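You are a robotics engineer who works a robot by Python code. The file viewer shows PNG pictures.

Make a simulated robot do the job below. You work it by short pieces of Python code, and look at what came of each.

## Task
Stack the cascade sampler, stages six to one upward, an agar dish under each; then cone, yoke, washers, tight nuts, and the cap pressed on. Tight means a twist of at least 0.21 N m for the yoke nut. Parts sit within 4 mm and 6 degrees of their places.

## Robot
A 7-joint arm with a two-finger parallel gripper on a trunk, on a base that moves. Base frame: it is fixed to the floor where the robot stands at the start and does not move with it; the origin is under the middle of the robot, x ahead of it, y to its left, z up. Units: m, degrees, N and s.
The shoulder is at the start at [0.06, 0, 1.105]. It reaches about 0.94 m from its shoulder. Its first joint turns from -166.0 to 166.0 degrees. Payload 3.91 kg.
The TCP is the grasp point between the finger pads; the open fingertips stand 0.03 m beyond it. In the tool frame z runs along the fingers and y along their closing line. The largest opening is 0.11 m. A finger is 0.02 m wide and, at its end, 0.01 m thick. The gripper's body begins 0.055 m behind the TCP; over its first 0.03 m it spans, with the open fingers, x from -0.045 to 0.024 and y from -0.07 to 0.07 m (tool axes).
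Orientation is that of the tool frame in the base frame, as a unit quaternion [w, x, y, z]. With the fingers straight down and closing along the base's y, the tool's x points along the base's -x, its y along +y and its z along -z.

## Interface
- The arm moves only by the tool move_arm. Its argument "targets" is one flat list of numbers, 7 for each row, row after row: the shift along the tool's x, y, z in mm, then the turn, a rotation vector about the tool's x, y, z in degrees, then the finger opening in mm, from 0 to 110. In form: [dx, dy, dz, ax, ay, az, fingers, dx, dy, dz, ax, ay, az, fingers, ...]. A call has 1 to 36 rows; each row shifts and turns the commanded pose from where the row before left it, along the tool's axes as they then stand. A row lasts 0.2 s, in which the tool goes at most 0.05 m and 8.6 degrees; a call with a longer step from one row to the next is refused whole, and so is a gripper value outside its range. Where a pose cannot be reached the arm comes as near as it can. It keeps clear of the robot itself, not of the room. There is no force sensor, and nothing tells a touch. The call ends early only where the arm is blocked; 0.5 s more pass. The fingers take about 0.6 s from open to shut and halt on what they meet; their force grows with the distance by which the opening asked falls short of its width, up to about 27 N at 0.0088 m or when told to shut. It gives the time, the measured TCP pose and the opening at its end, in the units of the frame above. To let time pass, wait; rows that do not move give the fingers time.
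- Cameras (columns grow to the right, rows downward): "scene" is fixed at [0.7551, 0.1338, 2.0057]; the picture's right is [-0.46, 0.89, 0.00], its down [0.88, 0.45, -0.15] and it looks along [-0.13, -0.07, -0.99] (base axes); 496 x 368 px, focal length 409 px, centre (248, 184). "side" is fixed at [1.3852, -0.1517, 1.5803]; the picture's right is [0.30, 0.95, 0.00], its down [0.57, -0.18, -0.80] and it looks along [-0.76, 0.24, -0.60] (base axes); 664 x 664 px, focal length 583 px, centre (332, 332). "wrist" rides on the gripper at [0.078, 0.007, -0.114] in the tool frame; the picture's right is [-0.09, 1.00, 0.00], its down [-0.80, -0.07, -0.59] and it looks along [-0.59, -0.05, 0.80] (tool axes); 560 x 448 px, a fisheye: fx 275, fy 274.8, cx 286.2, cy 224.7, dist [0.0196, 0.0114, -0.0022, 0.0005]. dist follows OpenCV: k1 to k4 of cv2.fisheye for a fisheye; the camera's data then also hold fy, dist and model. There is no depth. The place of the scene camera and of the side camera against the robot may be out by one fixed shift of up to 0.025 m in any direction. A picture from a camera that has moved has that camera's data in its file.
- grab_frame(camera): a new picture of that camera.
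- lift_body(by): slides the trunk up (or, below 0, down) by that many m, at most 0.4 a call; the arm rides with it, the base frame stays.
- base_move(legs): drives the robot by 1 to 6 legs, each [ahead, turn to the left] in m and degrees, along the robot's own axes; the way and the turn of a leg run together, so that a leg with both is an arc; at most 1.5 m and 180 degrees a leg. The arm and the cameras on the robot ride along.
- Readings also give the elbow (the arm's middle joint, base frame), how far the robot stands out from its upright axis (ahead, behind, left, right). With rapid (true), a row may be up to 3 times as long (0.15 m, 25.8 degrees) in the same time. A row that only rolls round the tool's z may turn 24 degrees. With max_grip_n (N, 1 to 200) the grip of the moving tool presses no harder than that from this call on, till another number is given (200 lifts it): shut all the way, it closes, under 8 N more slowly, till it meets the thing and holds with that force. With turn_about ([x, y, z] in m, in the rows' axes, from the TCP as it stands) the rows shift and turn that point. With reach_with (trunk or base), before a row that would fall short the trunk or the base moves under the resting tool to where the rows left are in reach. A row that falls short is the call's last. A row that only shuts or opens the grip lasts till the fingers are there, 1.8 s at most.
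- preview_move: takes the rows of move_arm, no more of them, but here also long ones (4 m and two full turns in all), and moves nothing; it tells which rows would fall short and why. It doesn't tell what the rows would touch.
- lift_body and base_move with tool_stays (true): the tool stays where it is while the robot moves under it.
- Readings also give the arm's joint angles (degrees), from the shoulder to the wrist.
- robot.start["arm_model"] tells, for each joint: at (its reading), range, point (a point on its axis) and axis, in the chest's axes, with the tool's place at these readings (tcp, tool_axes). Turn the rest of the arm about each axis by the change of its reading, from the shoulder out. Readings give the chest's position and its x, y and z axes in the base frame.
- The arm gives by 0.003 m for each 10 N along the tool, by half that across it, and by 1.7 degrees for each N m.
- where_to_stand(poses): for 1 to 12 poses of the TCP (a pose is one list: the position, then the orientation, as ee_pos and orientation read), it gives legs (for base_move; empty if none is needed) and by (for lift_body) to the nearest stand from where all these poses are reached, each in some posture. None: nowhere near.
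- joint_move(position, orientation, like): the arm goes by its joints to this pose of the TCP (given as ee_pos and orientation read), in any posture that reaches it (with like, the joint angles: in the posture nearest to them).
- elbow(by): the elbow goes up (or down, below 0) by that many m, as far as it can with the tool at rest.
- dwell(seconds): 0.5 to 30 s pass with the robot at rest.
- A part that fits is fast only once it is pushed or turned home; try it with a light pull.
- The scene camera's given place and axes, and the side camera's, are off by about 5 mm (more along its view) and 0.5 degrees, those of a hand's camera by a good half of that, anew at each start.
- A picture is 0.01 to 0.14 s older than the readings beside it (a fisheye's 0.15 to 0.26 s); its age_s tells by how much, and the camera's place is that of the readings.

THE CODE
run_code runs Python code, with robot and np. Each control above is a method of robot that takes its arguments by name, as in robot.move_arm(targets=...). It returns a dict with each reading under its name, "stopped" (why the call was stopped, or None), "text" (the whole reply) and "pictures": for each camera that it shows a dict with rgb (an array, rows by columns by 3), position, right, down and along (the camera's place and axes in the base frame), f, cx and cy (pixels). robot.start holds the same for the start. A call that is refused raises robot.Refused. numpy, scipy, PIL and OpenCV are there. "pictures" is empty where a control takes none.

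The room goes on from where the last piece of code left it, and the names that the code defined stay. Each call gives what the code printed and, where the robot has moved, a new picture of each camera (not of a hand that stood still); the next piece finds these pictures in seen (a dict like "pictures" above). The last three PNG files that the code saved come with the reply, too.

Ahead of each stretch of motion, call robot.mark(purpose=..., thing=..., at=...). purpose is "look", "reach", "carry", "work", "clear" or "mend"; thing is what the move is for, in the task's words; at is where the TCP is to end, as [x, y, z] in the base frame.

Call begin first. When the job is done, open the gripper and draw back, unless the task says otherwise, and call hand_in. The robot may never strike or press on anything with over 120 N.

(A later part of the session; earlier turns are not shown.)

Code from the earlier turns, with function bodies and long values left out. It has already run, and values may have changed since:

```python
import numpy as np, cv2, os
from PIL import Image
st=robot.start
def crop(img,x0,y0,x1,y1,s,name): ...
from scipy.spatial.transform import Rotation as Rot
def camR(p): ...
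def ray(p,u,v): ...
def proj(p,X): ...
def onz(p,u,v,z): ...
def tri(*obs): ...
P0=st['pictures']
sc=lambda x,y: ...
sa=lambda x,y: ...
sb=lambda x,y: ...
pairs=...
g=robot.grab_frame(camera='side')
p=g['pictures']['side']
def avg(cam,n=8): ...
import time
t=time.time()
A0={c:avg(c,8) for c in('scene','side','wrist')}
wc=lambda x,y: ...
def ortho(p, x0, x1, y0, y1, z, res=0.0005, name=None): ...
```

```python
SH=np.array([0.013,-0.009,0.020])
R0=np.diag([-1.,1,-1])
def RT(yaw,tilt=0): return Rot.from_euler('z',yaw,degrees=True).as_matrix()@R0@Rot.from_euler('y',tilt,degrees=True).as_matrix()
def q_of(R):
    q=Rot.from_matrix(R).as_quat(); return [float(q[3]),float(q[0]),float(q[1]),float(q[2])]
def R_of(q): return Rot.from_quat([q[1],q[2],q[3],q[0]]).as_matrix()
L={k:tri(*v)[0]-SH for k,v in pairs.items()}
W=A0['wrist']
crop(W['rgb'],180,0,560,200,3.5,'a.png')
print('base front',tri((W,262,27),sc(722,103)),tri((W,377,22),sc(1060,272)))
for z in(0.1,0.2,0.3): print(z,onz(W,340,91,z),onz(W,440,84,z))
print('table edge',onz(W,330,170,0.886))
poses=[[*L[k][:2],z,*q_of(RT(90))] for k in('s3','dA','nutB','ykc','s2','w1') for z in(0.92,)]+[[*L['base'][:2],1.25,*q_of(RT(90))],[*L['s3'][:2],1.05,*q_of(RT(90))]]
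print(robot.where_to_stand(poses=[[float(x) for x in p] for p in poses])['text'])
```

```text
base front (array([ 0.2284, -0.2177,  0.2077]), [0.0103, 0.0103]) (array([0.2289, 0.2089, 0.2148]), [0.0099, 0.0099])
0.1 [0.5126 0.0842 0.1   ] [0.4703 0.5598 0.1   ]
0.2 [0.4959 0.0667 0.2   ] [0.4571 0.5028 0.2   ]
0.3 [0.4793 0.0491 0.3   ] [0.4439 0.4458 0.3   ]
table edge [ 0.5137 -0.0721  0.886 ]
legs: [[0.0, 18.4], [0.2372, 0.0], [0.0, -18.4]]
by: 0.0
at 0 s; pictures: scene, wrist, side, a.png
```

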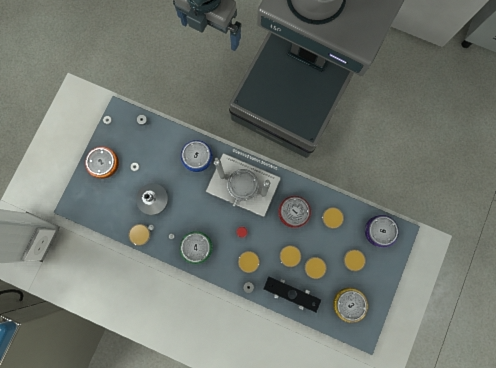

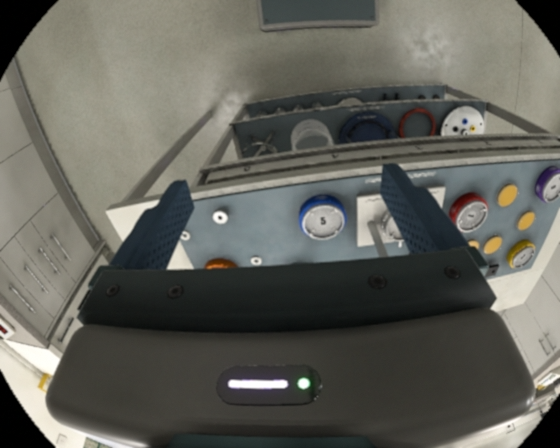

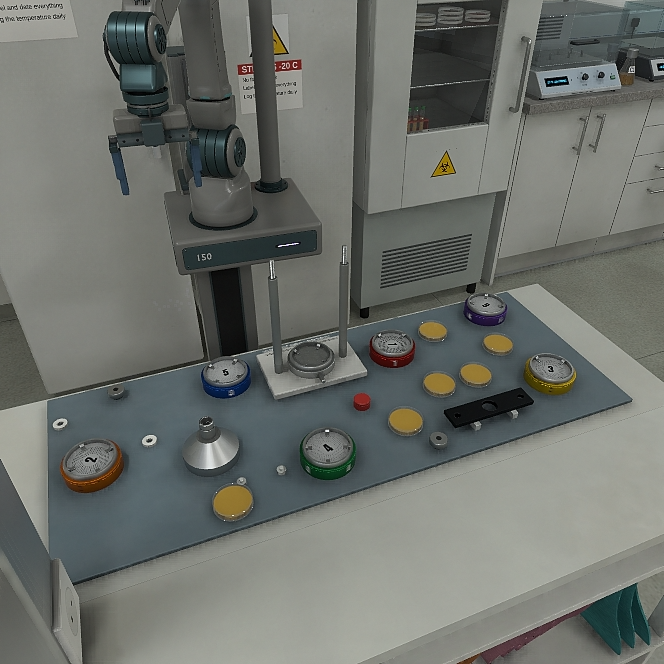

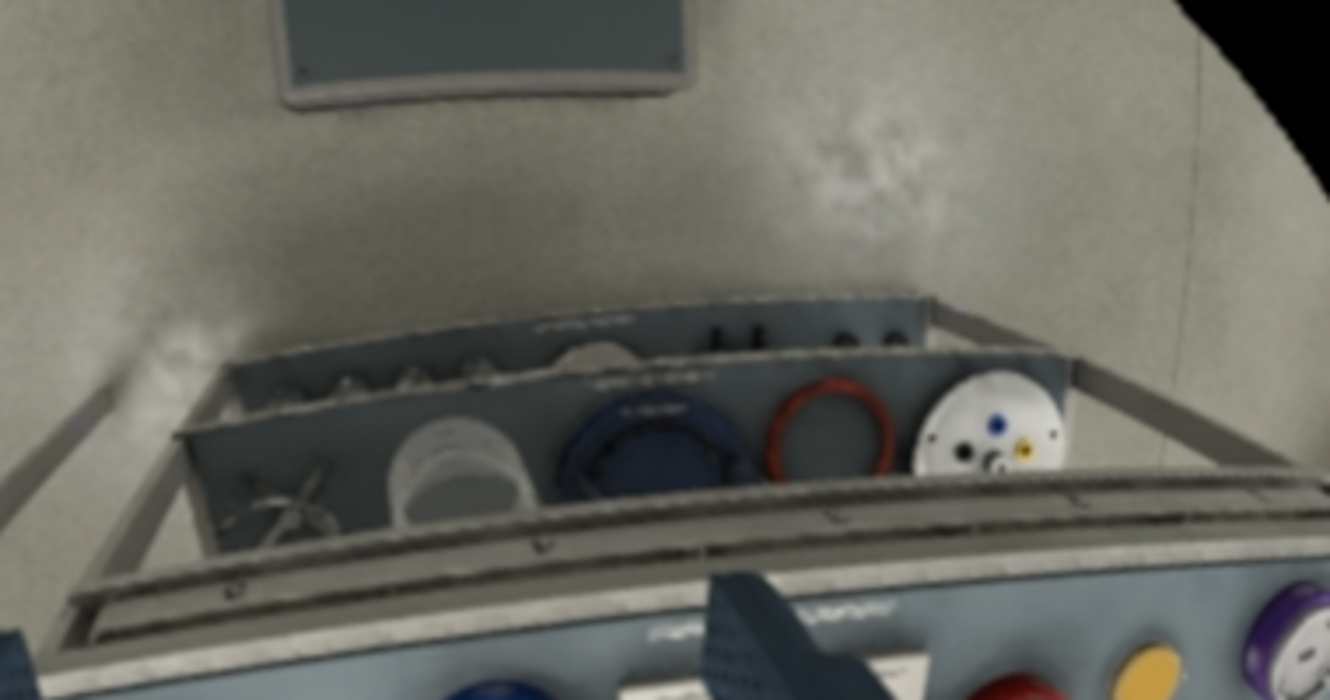

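```python
def rows_between(p0,R0_,p1,R1,w):
    d=R0_.T@(np.array(p1)-np.array(p0))*1000; a=Rot.from_matrix(R0_.T@R1).as_rotvec(degrees=True)
    return [*map(float,d),*map(float,a),float(w)]
p0=np.array(st['ee_pos']);Rs=R_of(st['orientation'])
for r in(0.62,0.66,0.69,0.72):
    a=np.radians(40); p1=[0.06+r*np.cos(a),r*np.sin(a),0.92]
    print(r,robot.preview_move(targets=rows_between(p0,Rs,p1,RT(90),110))['text'])
for k in('s3','dA','nutB','ykc','s2','w1'):
    print(k,robot.where_to_stand(poses=[[*map(float,L[k][:2]),0.92,*q_of(RT(90))]])['text'])
```

```text
0.62 every row is in reach
0.66 every row is in reach
0.69 every row is in reach
0.72 every row is in reach
s3 legs: [[0.0, 33.7], [0.2704, 0.0], [0.0, -33.7]]
by: 0.0
dA legs: [[0.225, 0.0]]
by: 0.0
nutB legs: [[0.225, 0.0]]
by: 0.0
ykc legs: [[0.0, 18.4], [0.2372, 0.0], [0.0, -18.4]]
by: 0.0
s2 legs: [[0.0, -26.6], [0.1677, 0.0], [0.0, 26.6]]
by: 0.0
w1 legs: [[0.0, -45.0], [0.1061, 0.0], [0.0, 45.0]]
by: 0.0
at 0 s; pictures: scene, wrist, side
```

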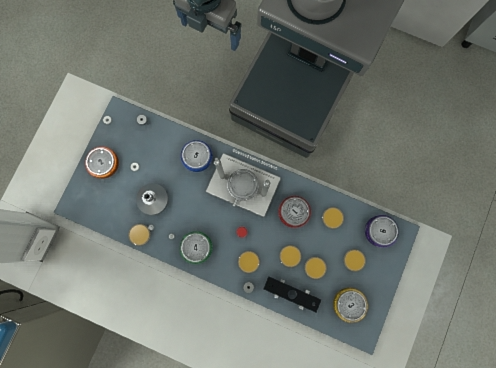

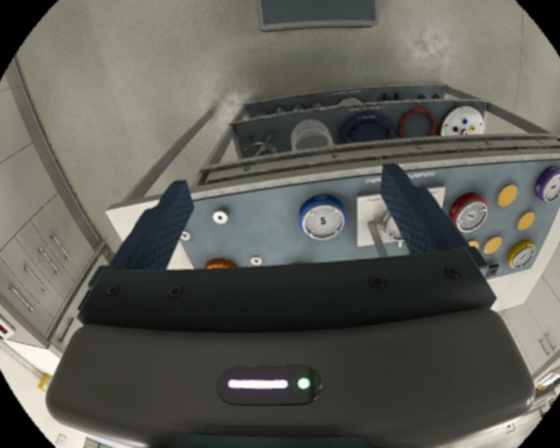

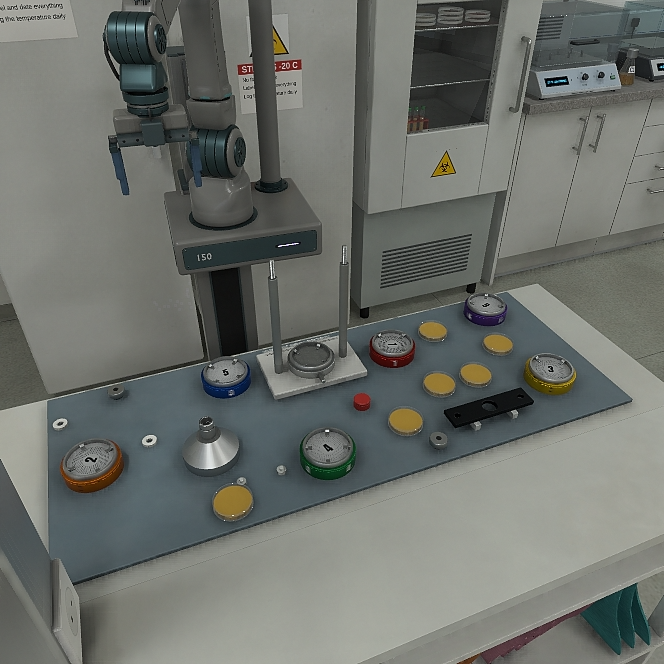

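```python
robot.mark(purpose='reach',thing='agar dish',at=[0.569,-0.10,1.19])
r=robot.base_move(legs=[[0.17,4.0]])
print(r['text'])
```

```text
time: 1.9
ee_pos: [0.5692, -0.0979, 1.1928]
orientation: [0.001, -0.036, 0.999, -0.001]
width: 0.1102
joint angles: [31.1, -3.5, 8.8, 114.4, 0.5, 69.0, -22.4]
elbow: [0.2453, 0.0076, 1.4856]
trunk travel left (down, up): [-0.55, 0.06]
robot x, y, heading: [0.1712, 0.0048, 4.1]
stands out: [0.44, 0.251, 0.258, 0.258]
chest position: [0.1708, 0.007, 1.1055]
chest axes: [[0.9974, 0.0727, 0.0002], [-0.0727, 0.9974, -0.0001], [-0.0002, 0.0, 1.0]]
at 2 s; pictures: scene, wrist, side
```

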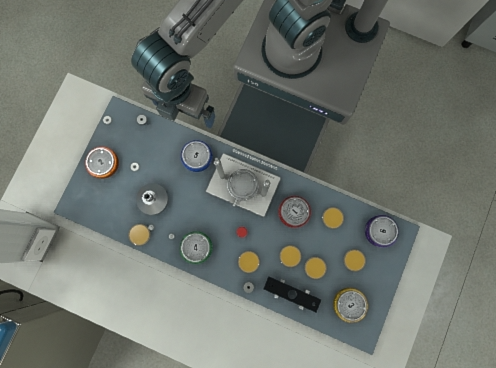

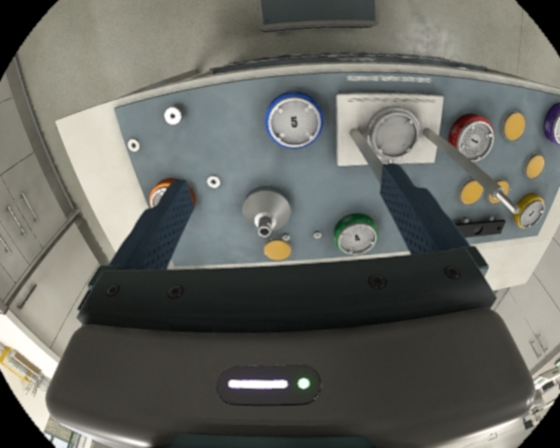

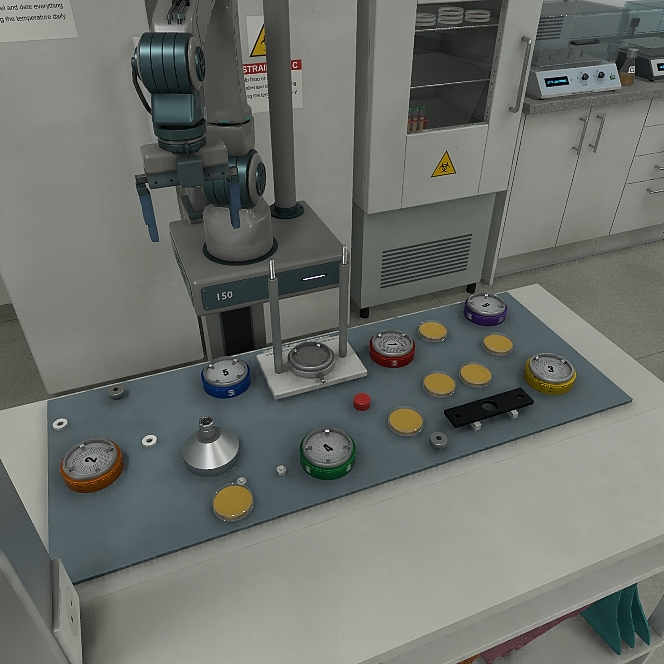

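```python
import pickle
VIEWS=[]
def snap(tag,r,n=6,cams=('scene','side','wrist')):
    v={c:avg(c,n) for c in cams}; v['tag']=tag; v['p']=np.array(r['ee_pos']); v['R']=R_of(r['orientation']); v['w']=r['width']; v['j']=r.get('joint angles')
    VIEWS.append(v); pickle.dump(v,open(f'view{len(VIEWS)-1:03d}.pkl','wb')); return v
v0=dict(A0);v0.update(tag='start',p=np.array(st['ee_pos']),R=R_of(st['orientation']),w=st['width']);VIEWS.append(v0)
v1=snap('driven',r)
crop(v1['wrist']['rgb'],320,65,460,180,9,'a.png')
crop(v1['scene']['rgb'],110,10,240,140,8,'b.png')
crop(v1['side']['rgb'],110,20,290,260,5,'c.png')
print({k:v for k,v in v1['wrist'].items() if k!='rgb'})
```

```text
{'position': array([ 0.491 , -0.0998,  1.3051]), 'right': array([ 0.0175,  0.9998, -0.0014]), 'down': array([ 0.8031, -0.0132,  0.5957]), 'along': array([ 0.5956, -0.0116, -0.8032]), 'f': 275.0, 'cx': 286.2, 'cy': 224.7, 'fy': 274.8, 'dist': array([ 0.0196,  0.0114, -0.0022,  0.0005]), 'model': 'fisheye', 'age_s': 0.215}
at 2 s; pictures: a.png, b.png, c.png
```

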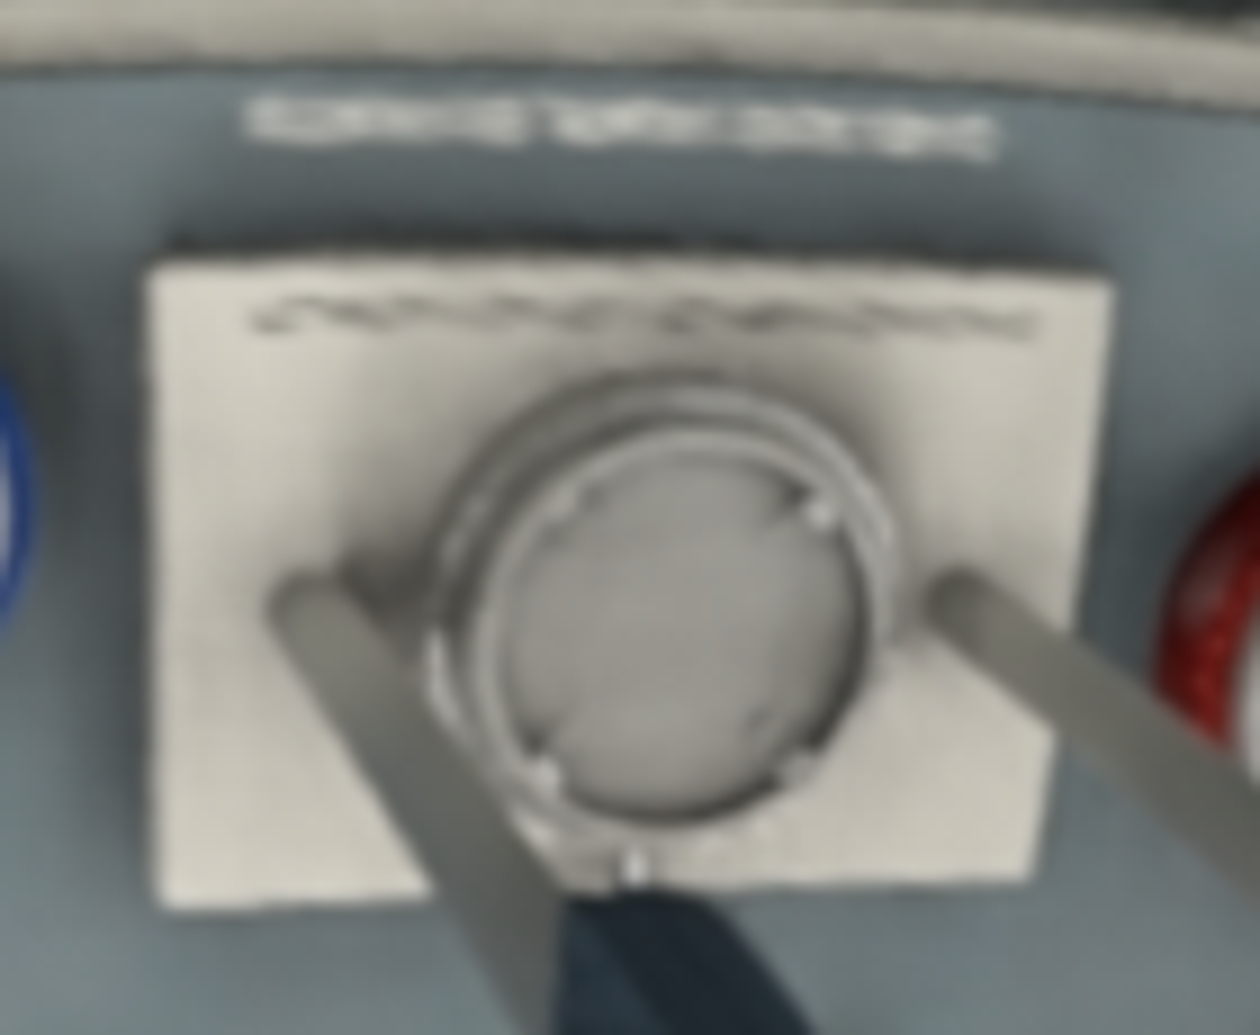

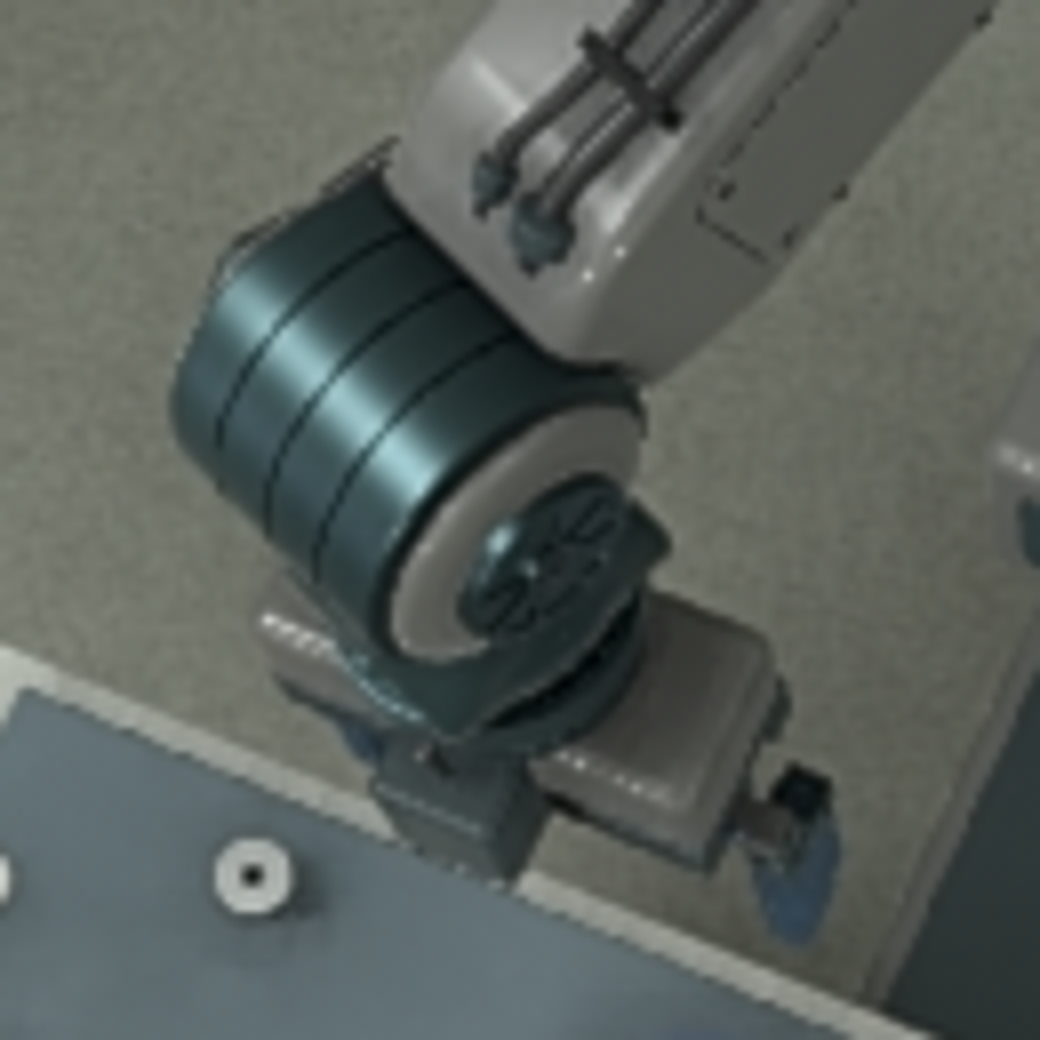

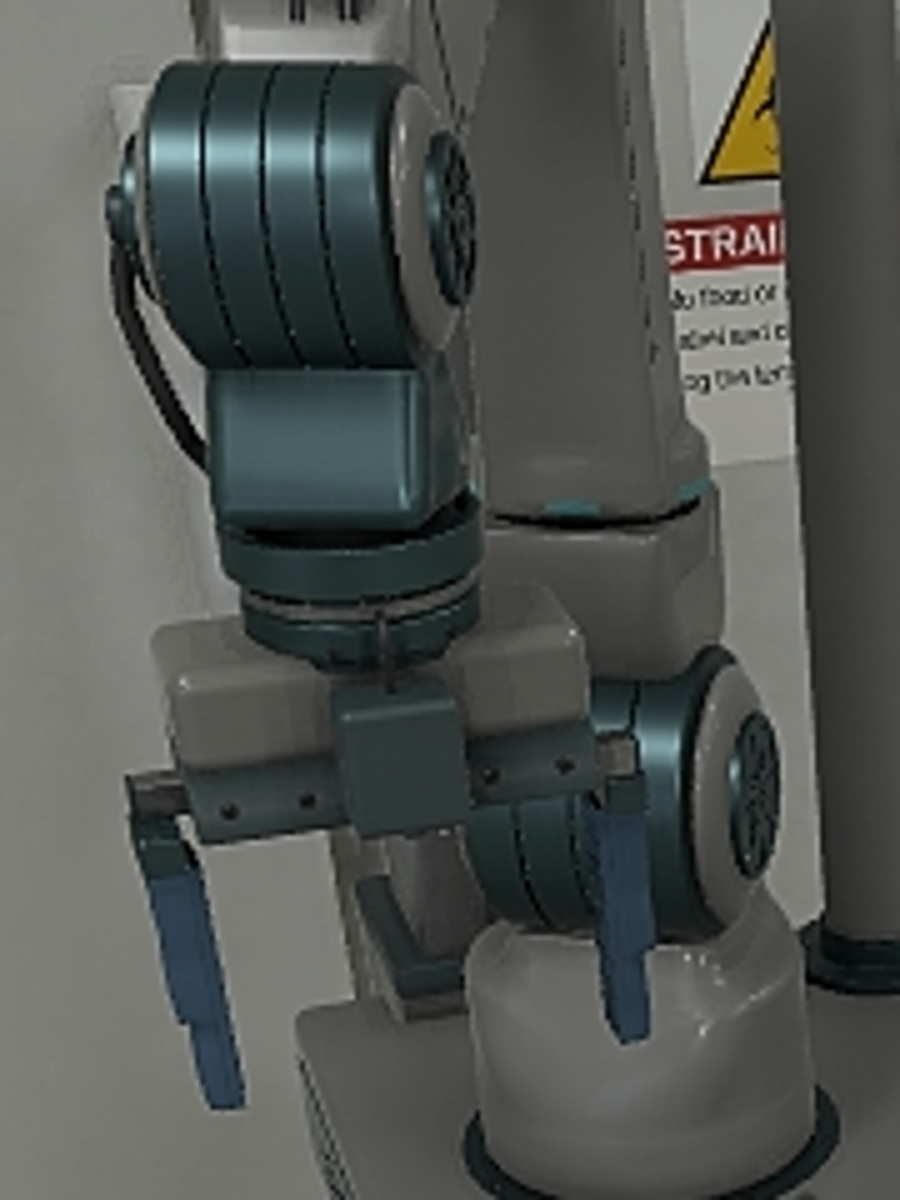

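```python
from scipy.spatial.transform import Slerp
from scipy.ndimage import gaussian_filter1d
# nominal mount of the wrist camera (refined as views come in)
def est_mount():
    Rs_=[v['R'].T@camR(v['wrist']) for v in VIEWS if 'wrist' in v]
    Rm=Rot.from_matrix(np.array(Rs_)).mean().as_matrix()
    ts=[(camR(v['wrist'])@Rm.T).T@(v['wrist']['position']-v['p']) for v in VIEWS if 'wrist' in v]
    return Rm,np.mean(ts,0),np.std(ts,0)
MR,MT,_=est_mount(); print(MR,MT)
MT=np.array([0.0783,0.0065,-0.1136])
def orth(R):
    U,_,V=np.linalg.svd(R); return U@V
def toolpose(w):
    R=orth(camR(w)@MR.T); return np.array(w['position'])-R@MT,R
def ypr(R):
    # yaw, tilt about x, tilt about y (deg) relative to straight down
    e=Rot.from_matrix(R@R0).as_euler('ZYX',degrees=True); return e
CMD={}
CMD['p'],CMD['R']=toolpose(v1['wrist']); CMD['w']=110.
print(CMD,ypr(CMD['R']))
def plan(wps,v=0.22,om=40.,blend=0.03,acc=0.5):
    """wps: list of (p, yaw or R or None, w or None). Returns the list of (p,R,w), one for each row."""
    Ps=[CMD['p']];Rs_=[CMD['R']];Ws=[CMD['w']]
    for p,R,w in wps:
        Ps.append(np.array(p,float)); Rs_.append(Rs_[-1] if R is None else (RT(R) if np.isscalar(R) else R)); Ws.append(Ws[-1] if w is None else float(w))
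    # dense path, its parameter being time at top speed
    pp=[];rv=[];ww=[];dt=0.005
    yaw_acc=[]
    for i in range(len(Ps)-1):
        ang=np.degrees(Rot.from_matrix(Rs_[i].T@Rs_[i+1]).magnitude())
        T=max(np.linalg.norm(Ps[i+1]-Ps[i])/v,ang/om,0.02); n=max(int(T/dt),2); s=np.arange(n)/n
        pp.append(Ps[i]+np.outer(s,Ps[i+1]-Ps[i])); ww.append(Ws[i]+s*(Ws[i+1]-Ws[i]))
        rv.append(Slerp([0,1],Rot.from_matrix([Rs_[i],Rs_[i+1]]))(s).as_quat())
    pp=np.vstack(pp+[Ps[-1][None]]); ww=np.concatenate(ww+[[Ws[-1]]]); qq=np.vstack(rv+[Rot.from_matrix(Rs_[-1]).as_quat()[None]])
    for i in range(1,len(qq)):
        if qq[i]@qq[i-1]<0: qq[i]=-qq[i]
    # box smoothing eases the start, the end and the corners
    k=max(int(acc/dt),1)
    def sm(a):
        a=np.concatenate([np.repeat(a[:1],k,0),a,np.repeat(a[-1:],k,0)]); c=np.cumsum(a,0); return (c[k:]-c[:-k])/k
    pp,qq,ww=sm(pp),sm(qq),sm(ww)
    n=int(np.ceil(len(pp)*dt/0.2)); idx=np.round(np.arange(1,n+1)/n*(len(pp)-1)).astype(int)
    out=[(pp[i],Rot.from_quat(qq[i]).as_matrix(),float(np.clip(ww[i],0,110))) for i in idx]
    out[-1]=(Ps[-1],Rs_[-1],Ws[-1]); return out
def torows(seq):
    p,R=CMD['p'],CMD['R']; rows=[]
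    for p1,R1,w in seq:
        rows+=rows_between(p,R,p1,R1,w); p,R=p1,R1
    return rows
LAST={}
def run(seq,quiet=False,**kw):
    for i in range(0,len(seq),36):
        part=seq[i:i+36]
        r=robot.move_arm(targets=torows(part),**kw)
        CMD['p'],CMD['R'],CMD['w']=np.array(part[-1][0]),part[-1][1],part[-1][2]
        LAST['r']=r
        if r['stopped']: print('STOPPED',r['text']); break
    if not quiet: report(r)
    return r
def report(r):
    w=robot.grab_frame(camera='wrist')['pictures']['wrist']; p,R=toolpose(w)
    print('t',r['time'],'cmd',CMD['p'],ypr(CMD['R']).round(2),'| cam-derived',p,ypr(R).round(2),'| read',r['ee_pos'],'w',r['width'],'j',r['joint angles'],'chest z',r['chest position'][2])
def go(wps,**kw):
    pk={k:kw.pop(k) for k in('v','om','blend','acc') if k in kw}
    return run(plan(wps,**pk),**kw)
def pv(wps,**pk):
    seq=plan(wps,**pk); print(len(seq),'rows',robot.preview_move(targets=torows(seq[:36]))['text'])
wp=[([0.56,0.05,1.21],-41,95),([0.575,0.22,1.19],-86.3,84)]
pv(wp)
robot.mark(purpose='reach',thing='agar dish',at=[0.576,0.31,0.92])
r=go(wp)
v2=snap('way to dish F',r)
```

```text
[[-0.0891 -0.8011 -0.5918]
 [ 0.996  -0.072  -0.0526]
 [-0.0004 -0.5942  0.8043]] [ 0.0784  0.0044 -0.1134]
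{'p': array([ 0.5698, -0.1009,  1.1917]), 'R': array([[-0.9974, -0.0717,  0.0019],
       [-0.0717,  0.9974, -0.0019],
       [-0.0017, -0.002 , -1.    ]]), 'w': 110.0} [ 4.1113 -0.0999 -0.1169]
14 rows every row is in reach
t 5.4 cmd [0.575 0.22  1.19 ] [-86.3   0.    0. ] | cam-derived [0.5766 0.2217 1.1914] [-86.15  -0.21  -0.12] | read [0.5764, 0.2237, 1.191] w 0.0845 j [11.3, 5.4, 41.4, 106.0, -3.9, 70.3, 121.7] chest z 1.1055
at 5 s; pictures: scene, wrist, side
```

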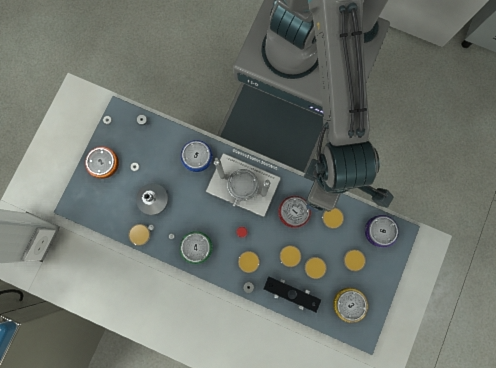

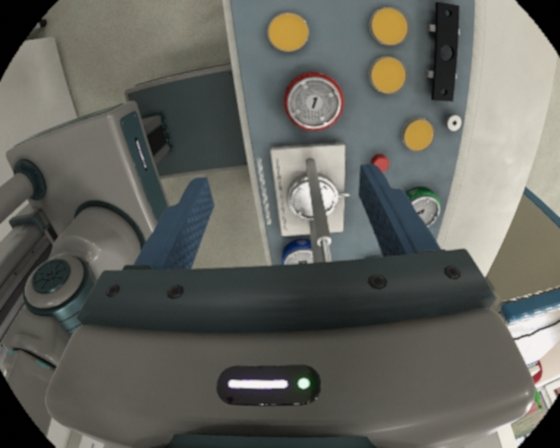

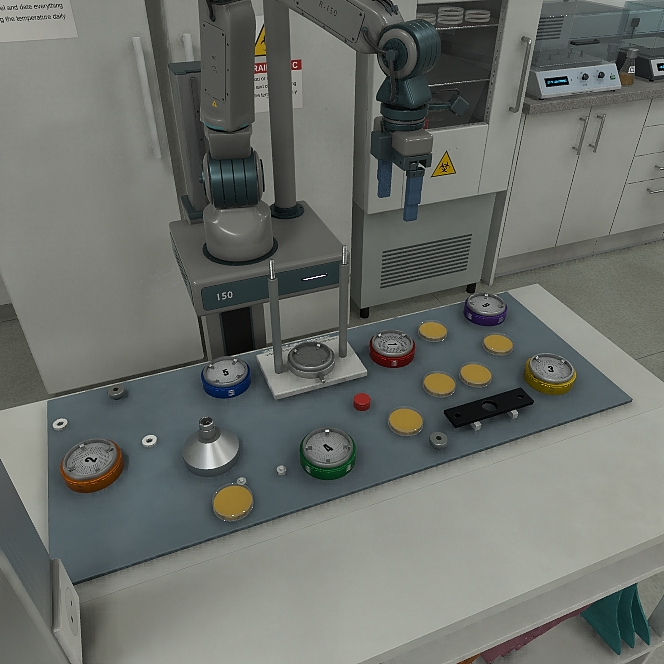

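```python
crop(v2['side']['rgb'],360,60,490,230,7,'a.png')
crop(v2['scene']['rgb'],290,130,410,230,10,'b.png')
crop(v2['wrist']['rgb'],250,0,480,270,4.5,'c.png')
print(est_mount())
```

```text
(array([[-0.0889, -0.8013, -0.5917],
       [ 0.996 , -0.0717, -0.0526],
       [-0.0002, -0.594 ,  0.8045]]), array([ 0.0777,  0.0051, -0.1136]), array([0.0011, 0.0012, 0.0008]))
at 5 s; pictures: a.png, b.png, c.png
```

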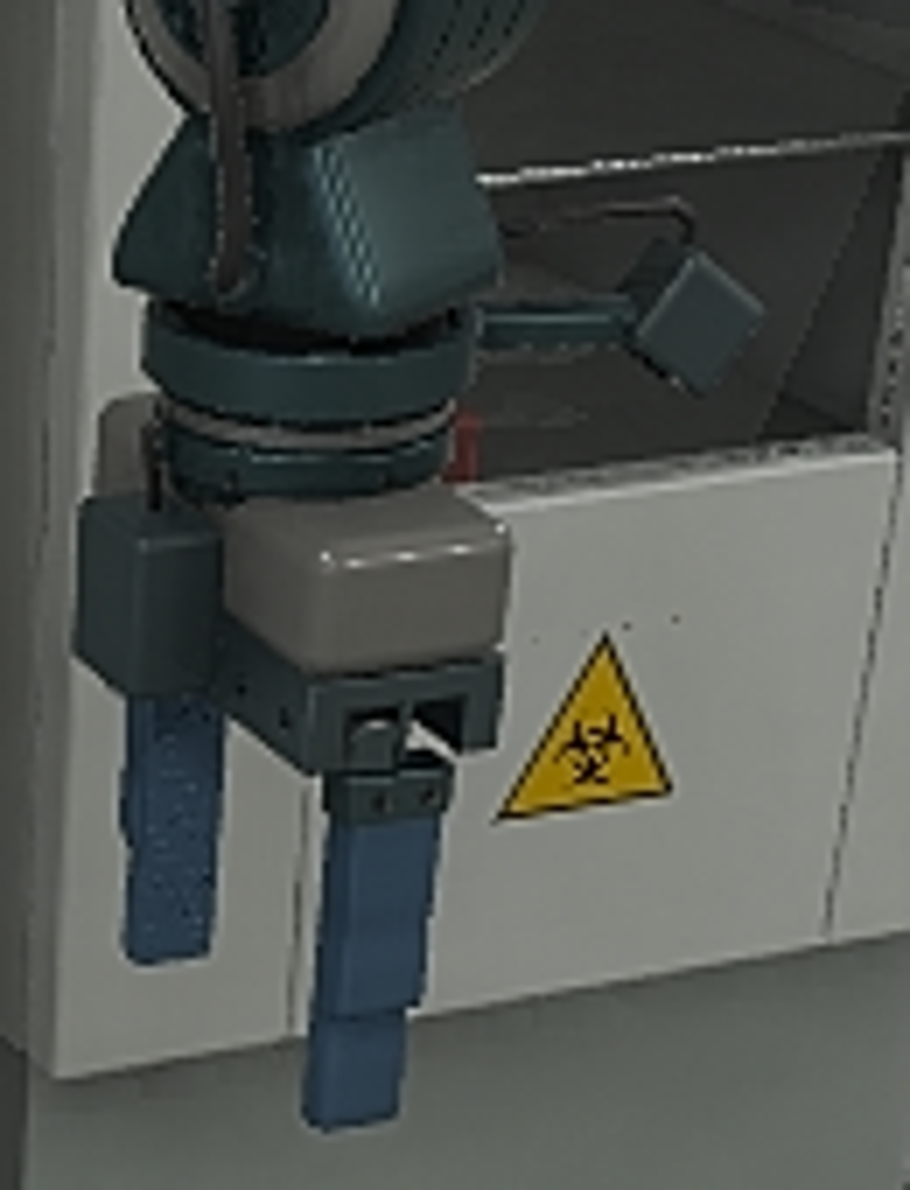

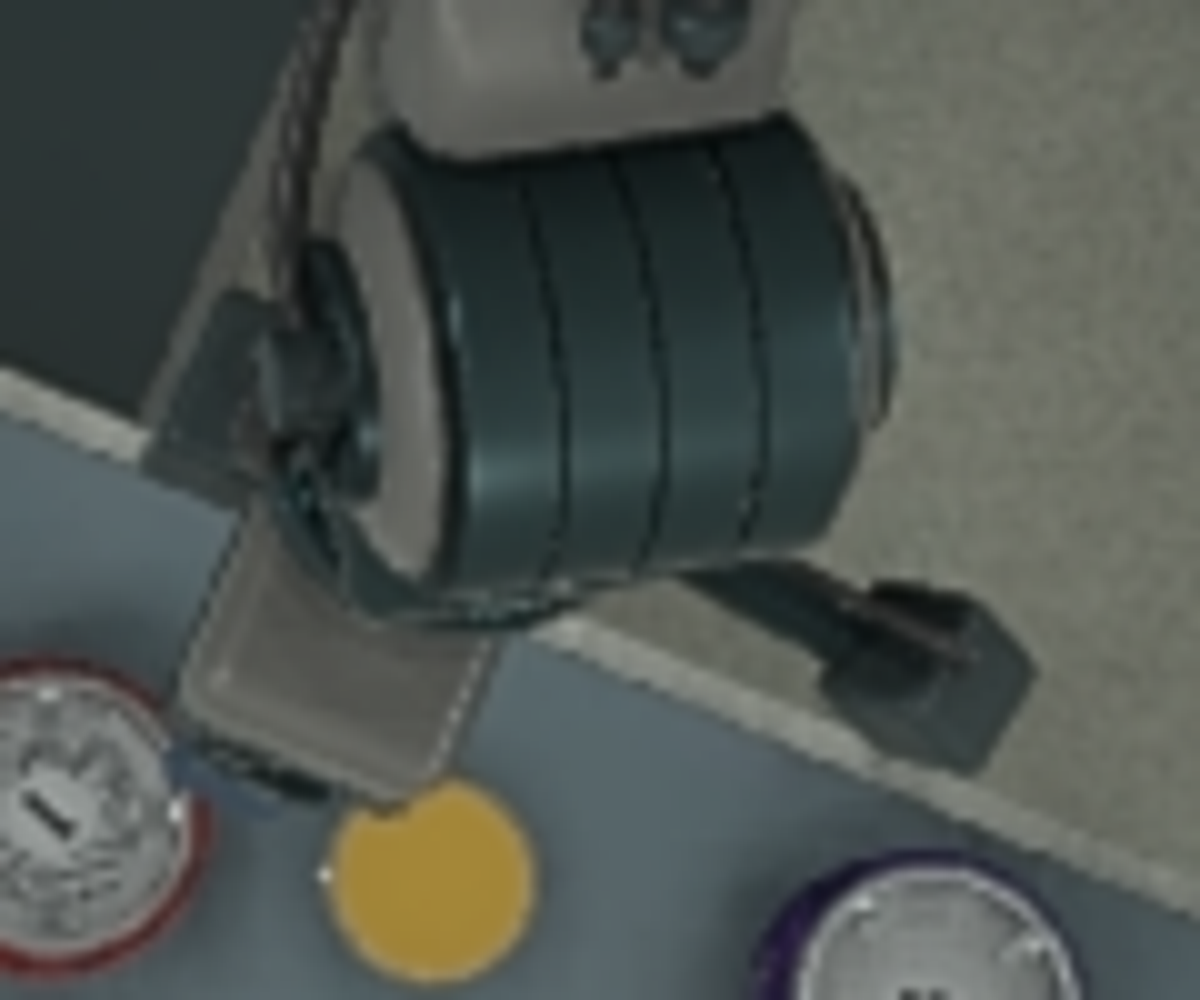

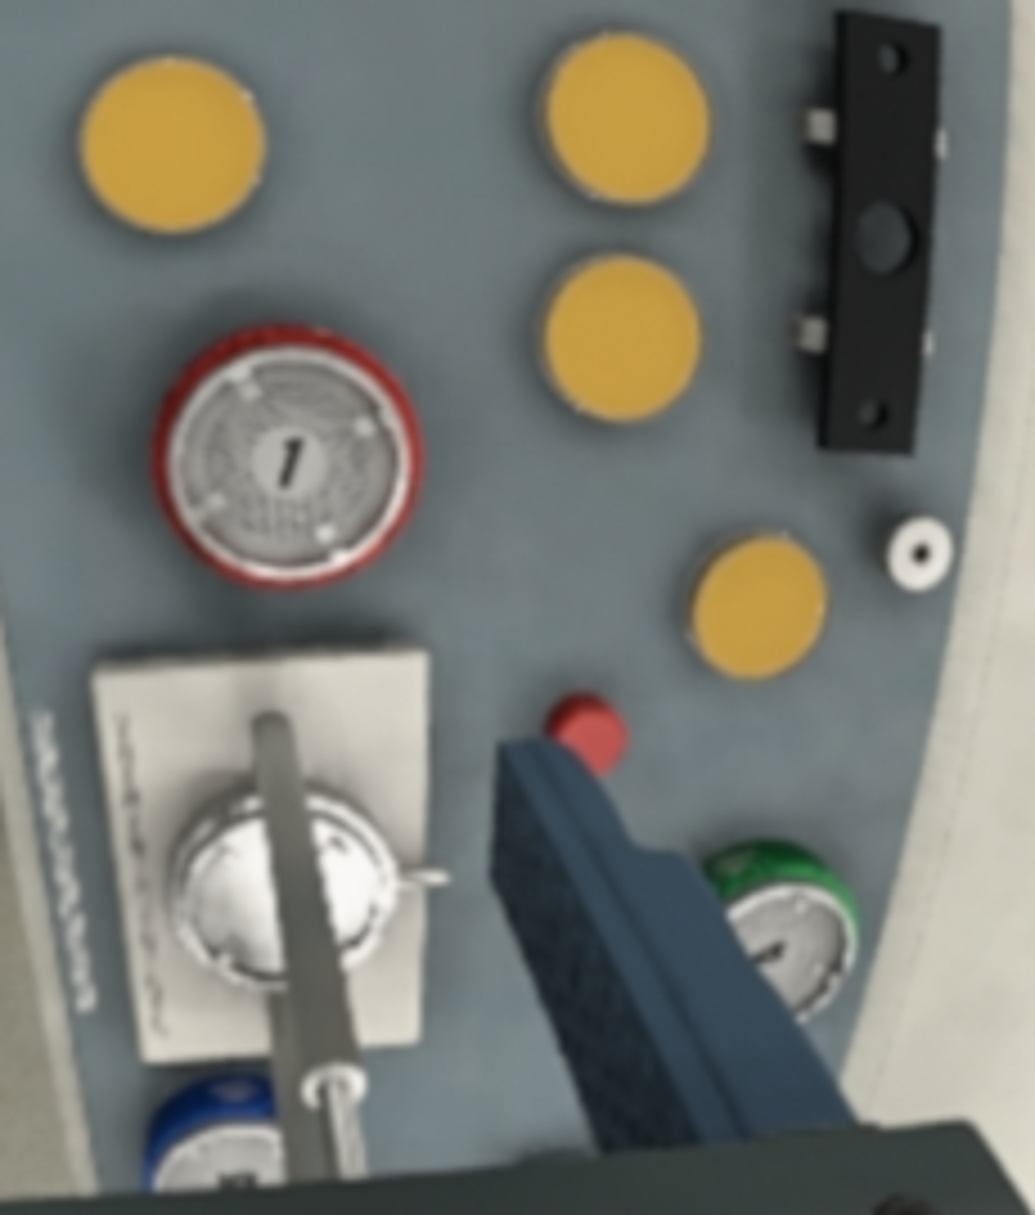

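```python
w2=lambda x,y:(v2['wrist'],250+x/4.5-.5,y/4.5-.5)
print('dF',tri(w2(172,145),pairs['dF'][1]),onz(*w2(172,145),0.9),L['dF'])
print('s1',onz(*w2(290,462),0.913),L['s1'])
YAW=-48.
wp=[([0.575,0.30,1.08],-58,82),([0.575,0.311,0.975],YAW,80)]
pv(wp)
r=go(wp)
v3=snap('above dish F',r)
```

```text
dF (array([0.5767, 0.3158, 0.9068]), [0.0072, 0.0072]) [0.58   0.3225 0.9   ] [0.5763 0.31   0.8995]
s1 [0.6147 0.2227 0.913 ] [0.6096 0.2121 0.9127]
9 rows every row is in reach
t 7.8 cmd [0.575 0.311 0.975] [-48.   0.   0.] | cam-derived [0.5761 0.3123 0.9752] [-48.27  -0.2    0.22] | read [0.5749, 0.3133, 0.9751] w 0.0796 j [-4.8, 33.2, 41.1, 113.5, -31.2, 44.5, 116.8] chest z 1.1055
at 8 s; pictures: scene, wrist, side
```

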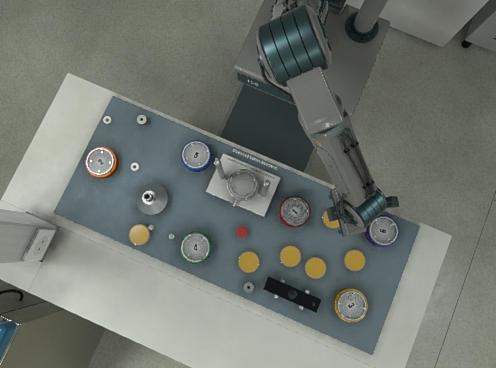

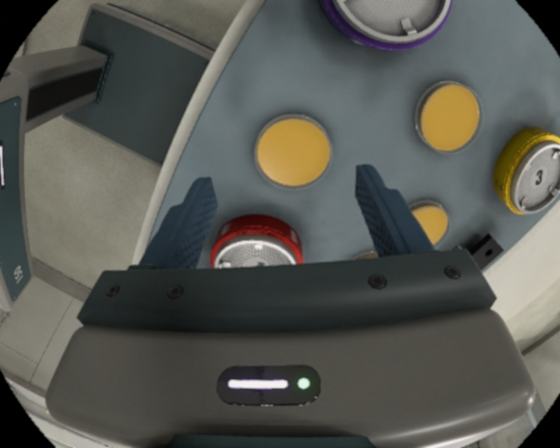

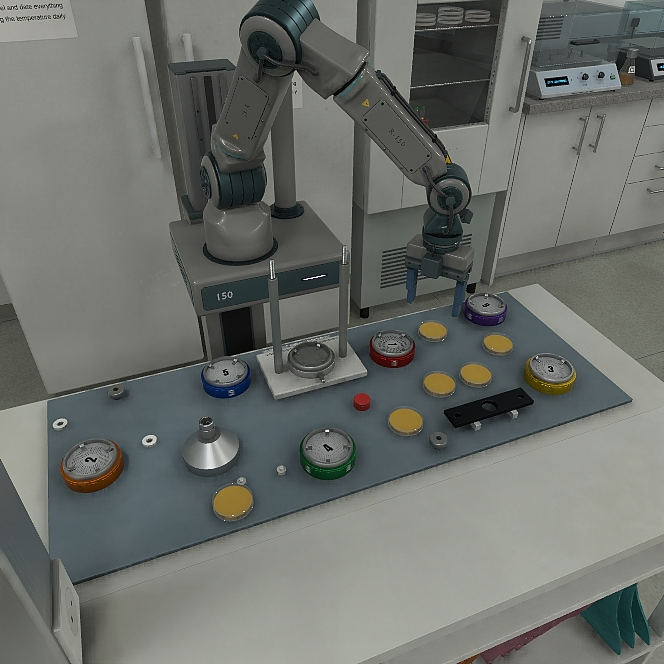

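```python
crop(v3['wrist']['rgb'],190,95,390,275,6,'a.png')
crop(v3['wrist']['rgb'],310,0,560,230,5,'b.png')
crop(A0['side']['rgb'],360,285,520,400,9,'c.png')
```

```text
at 8 s; pictures: a.png, b.png, c.png
```

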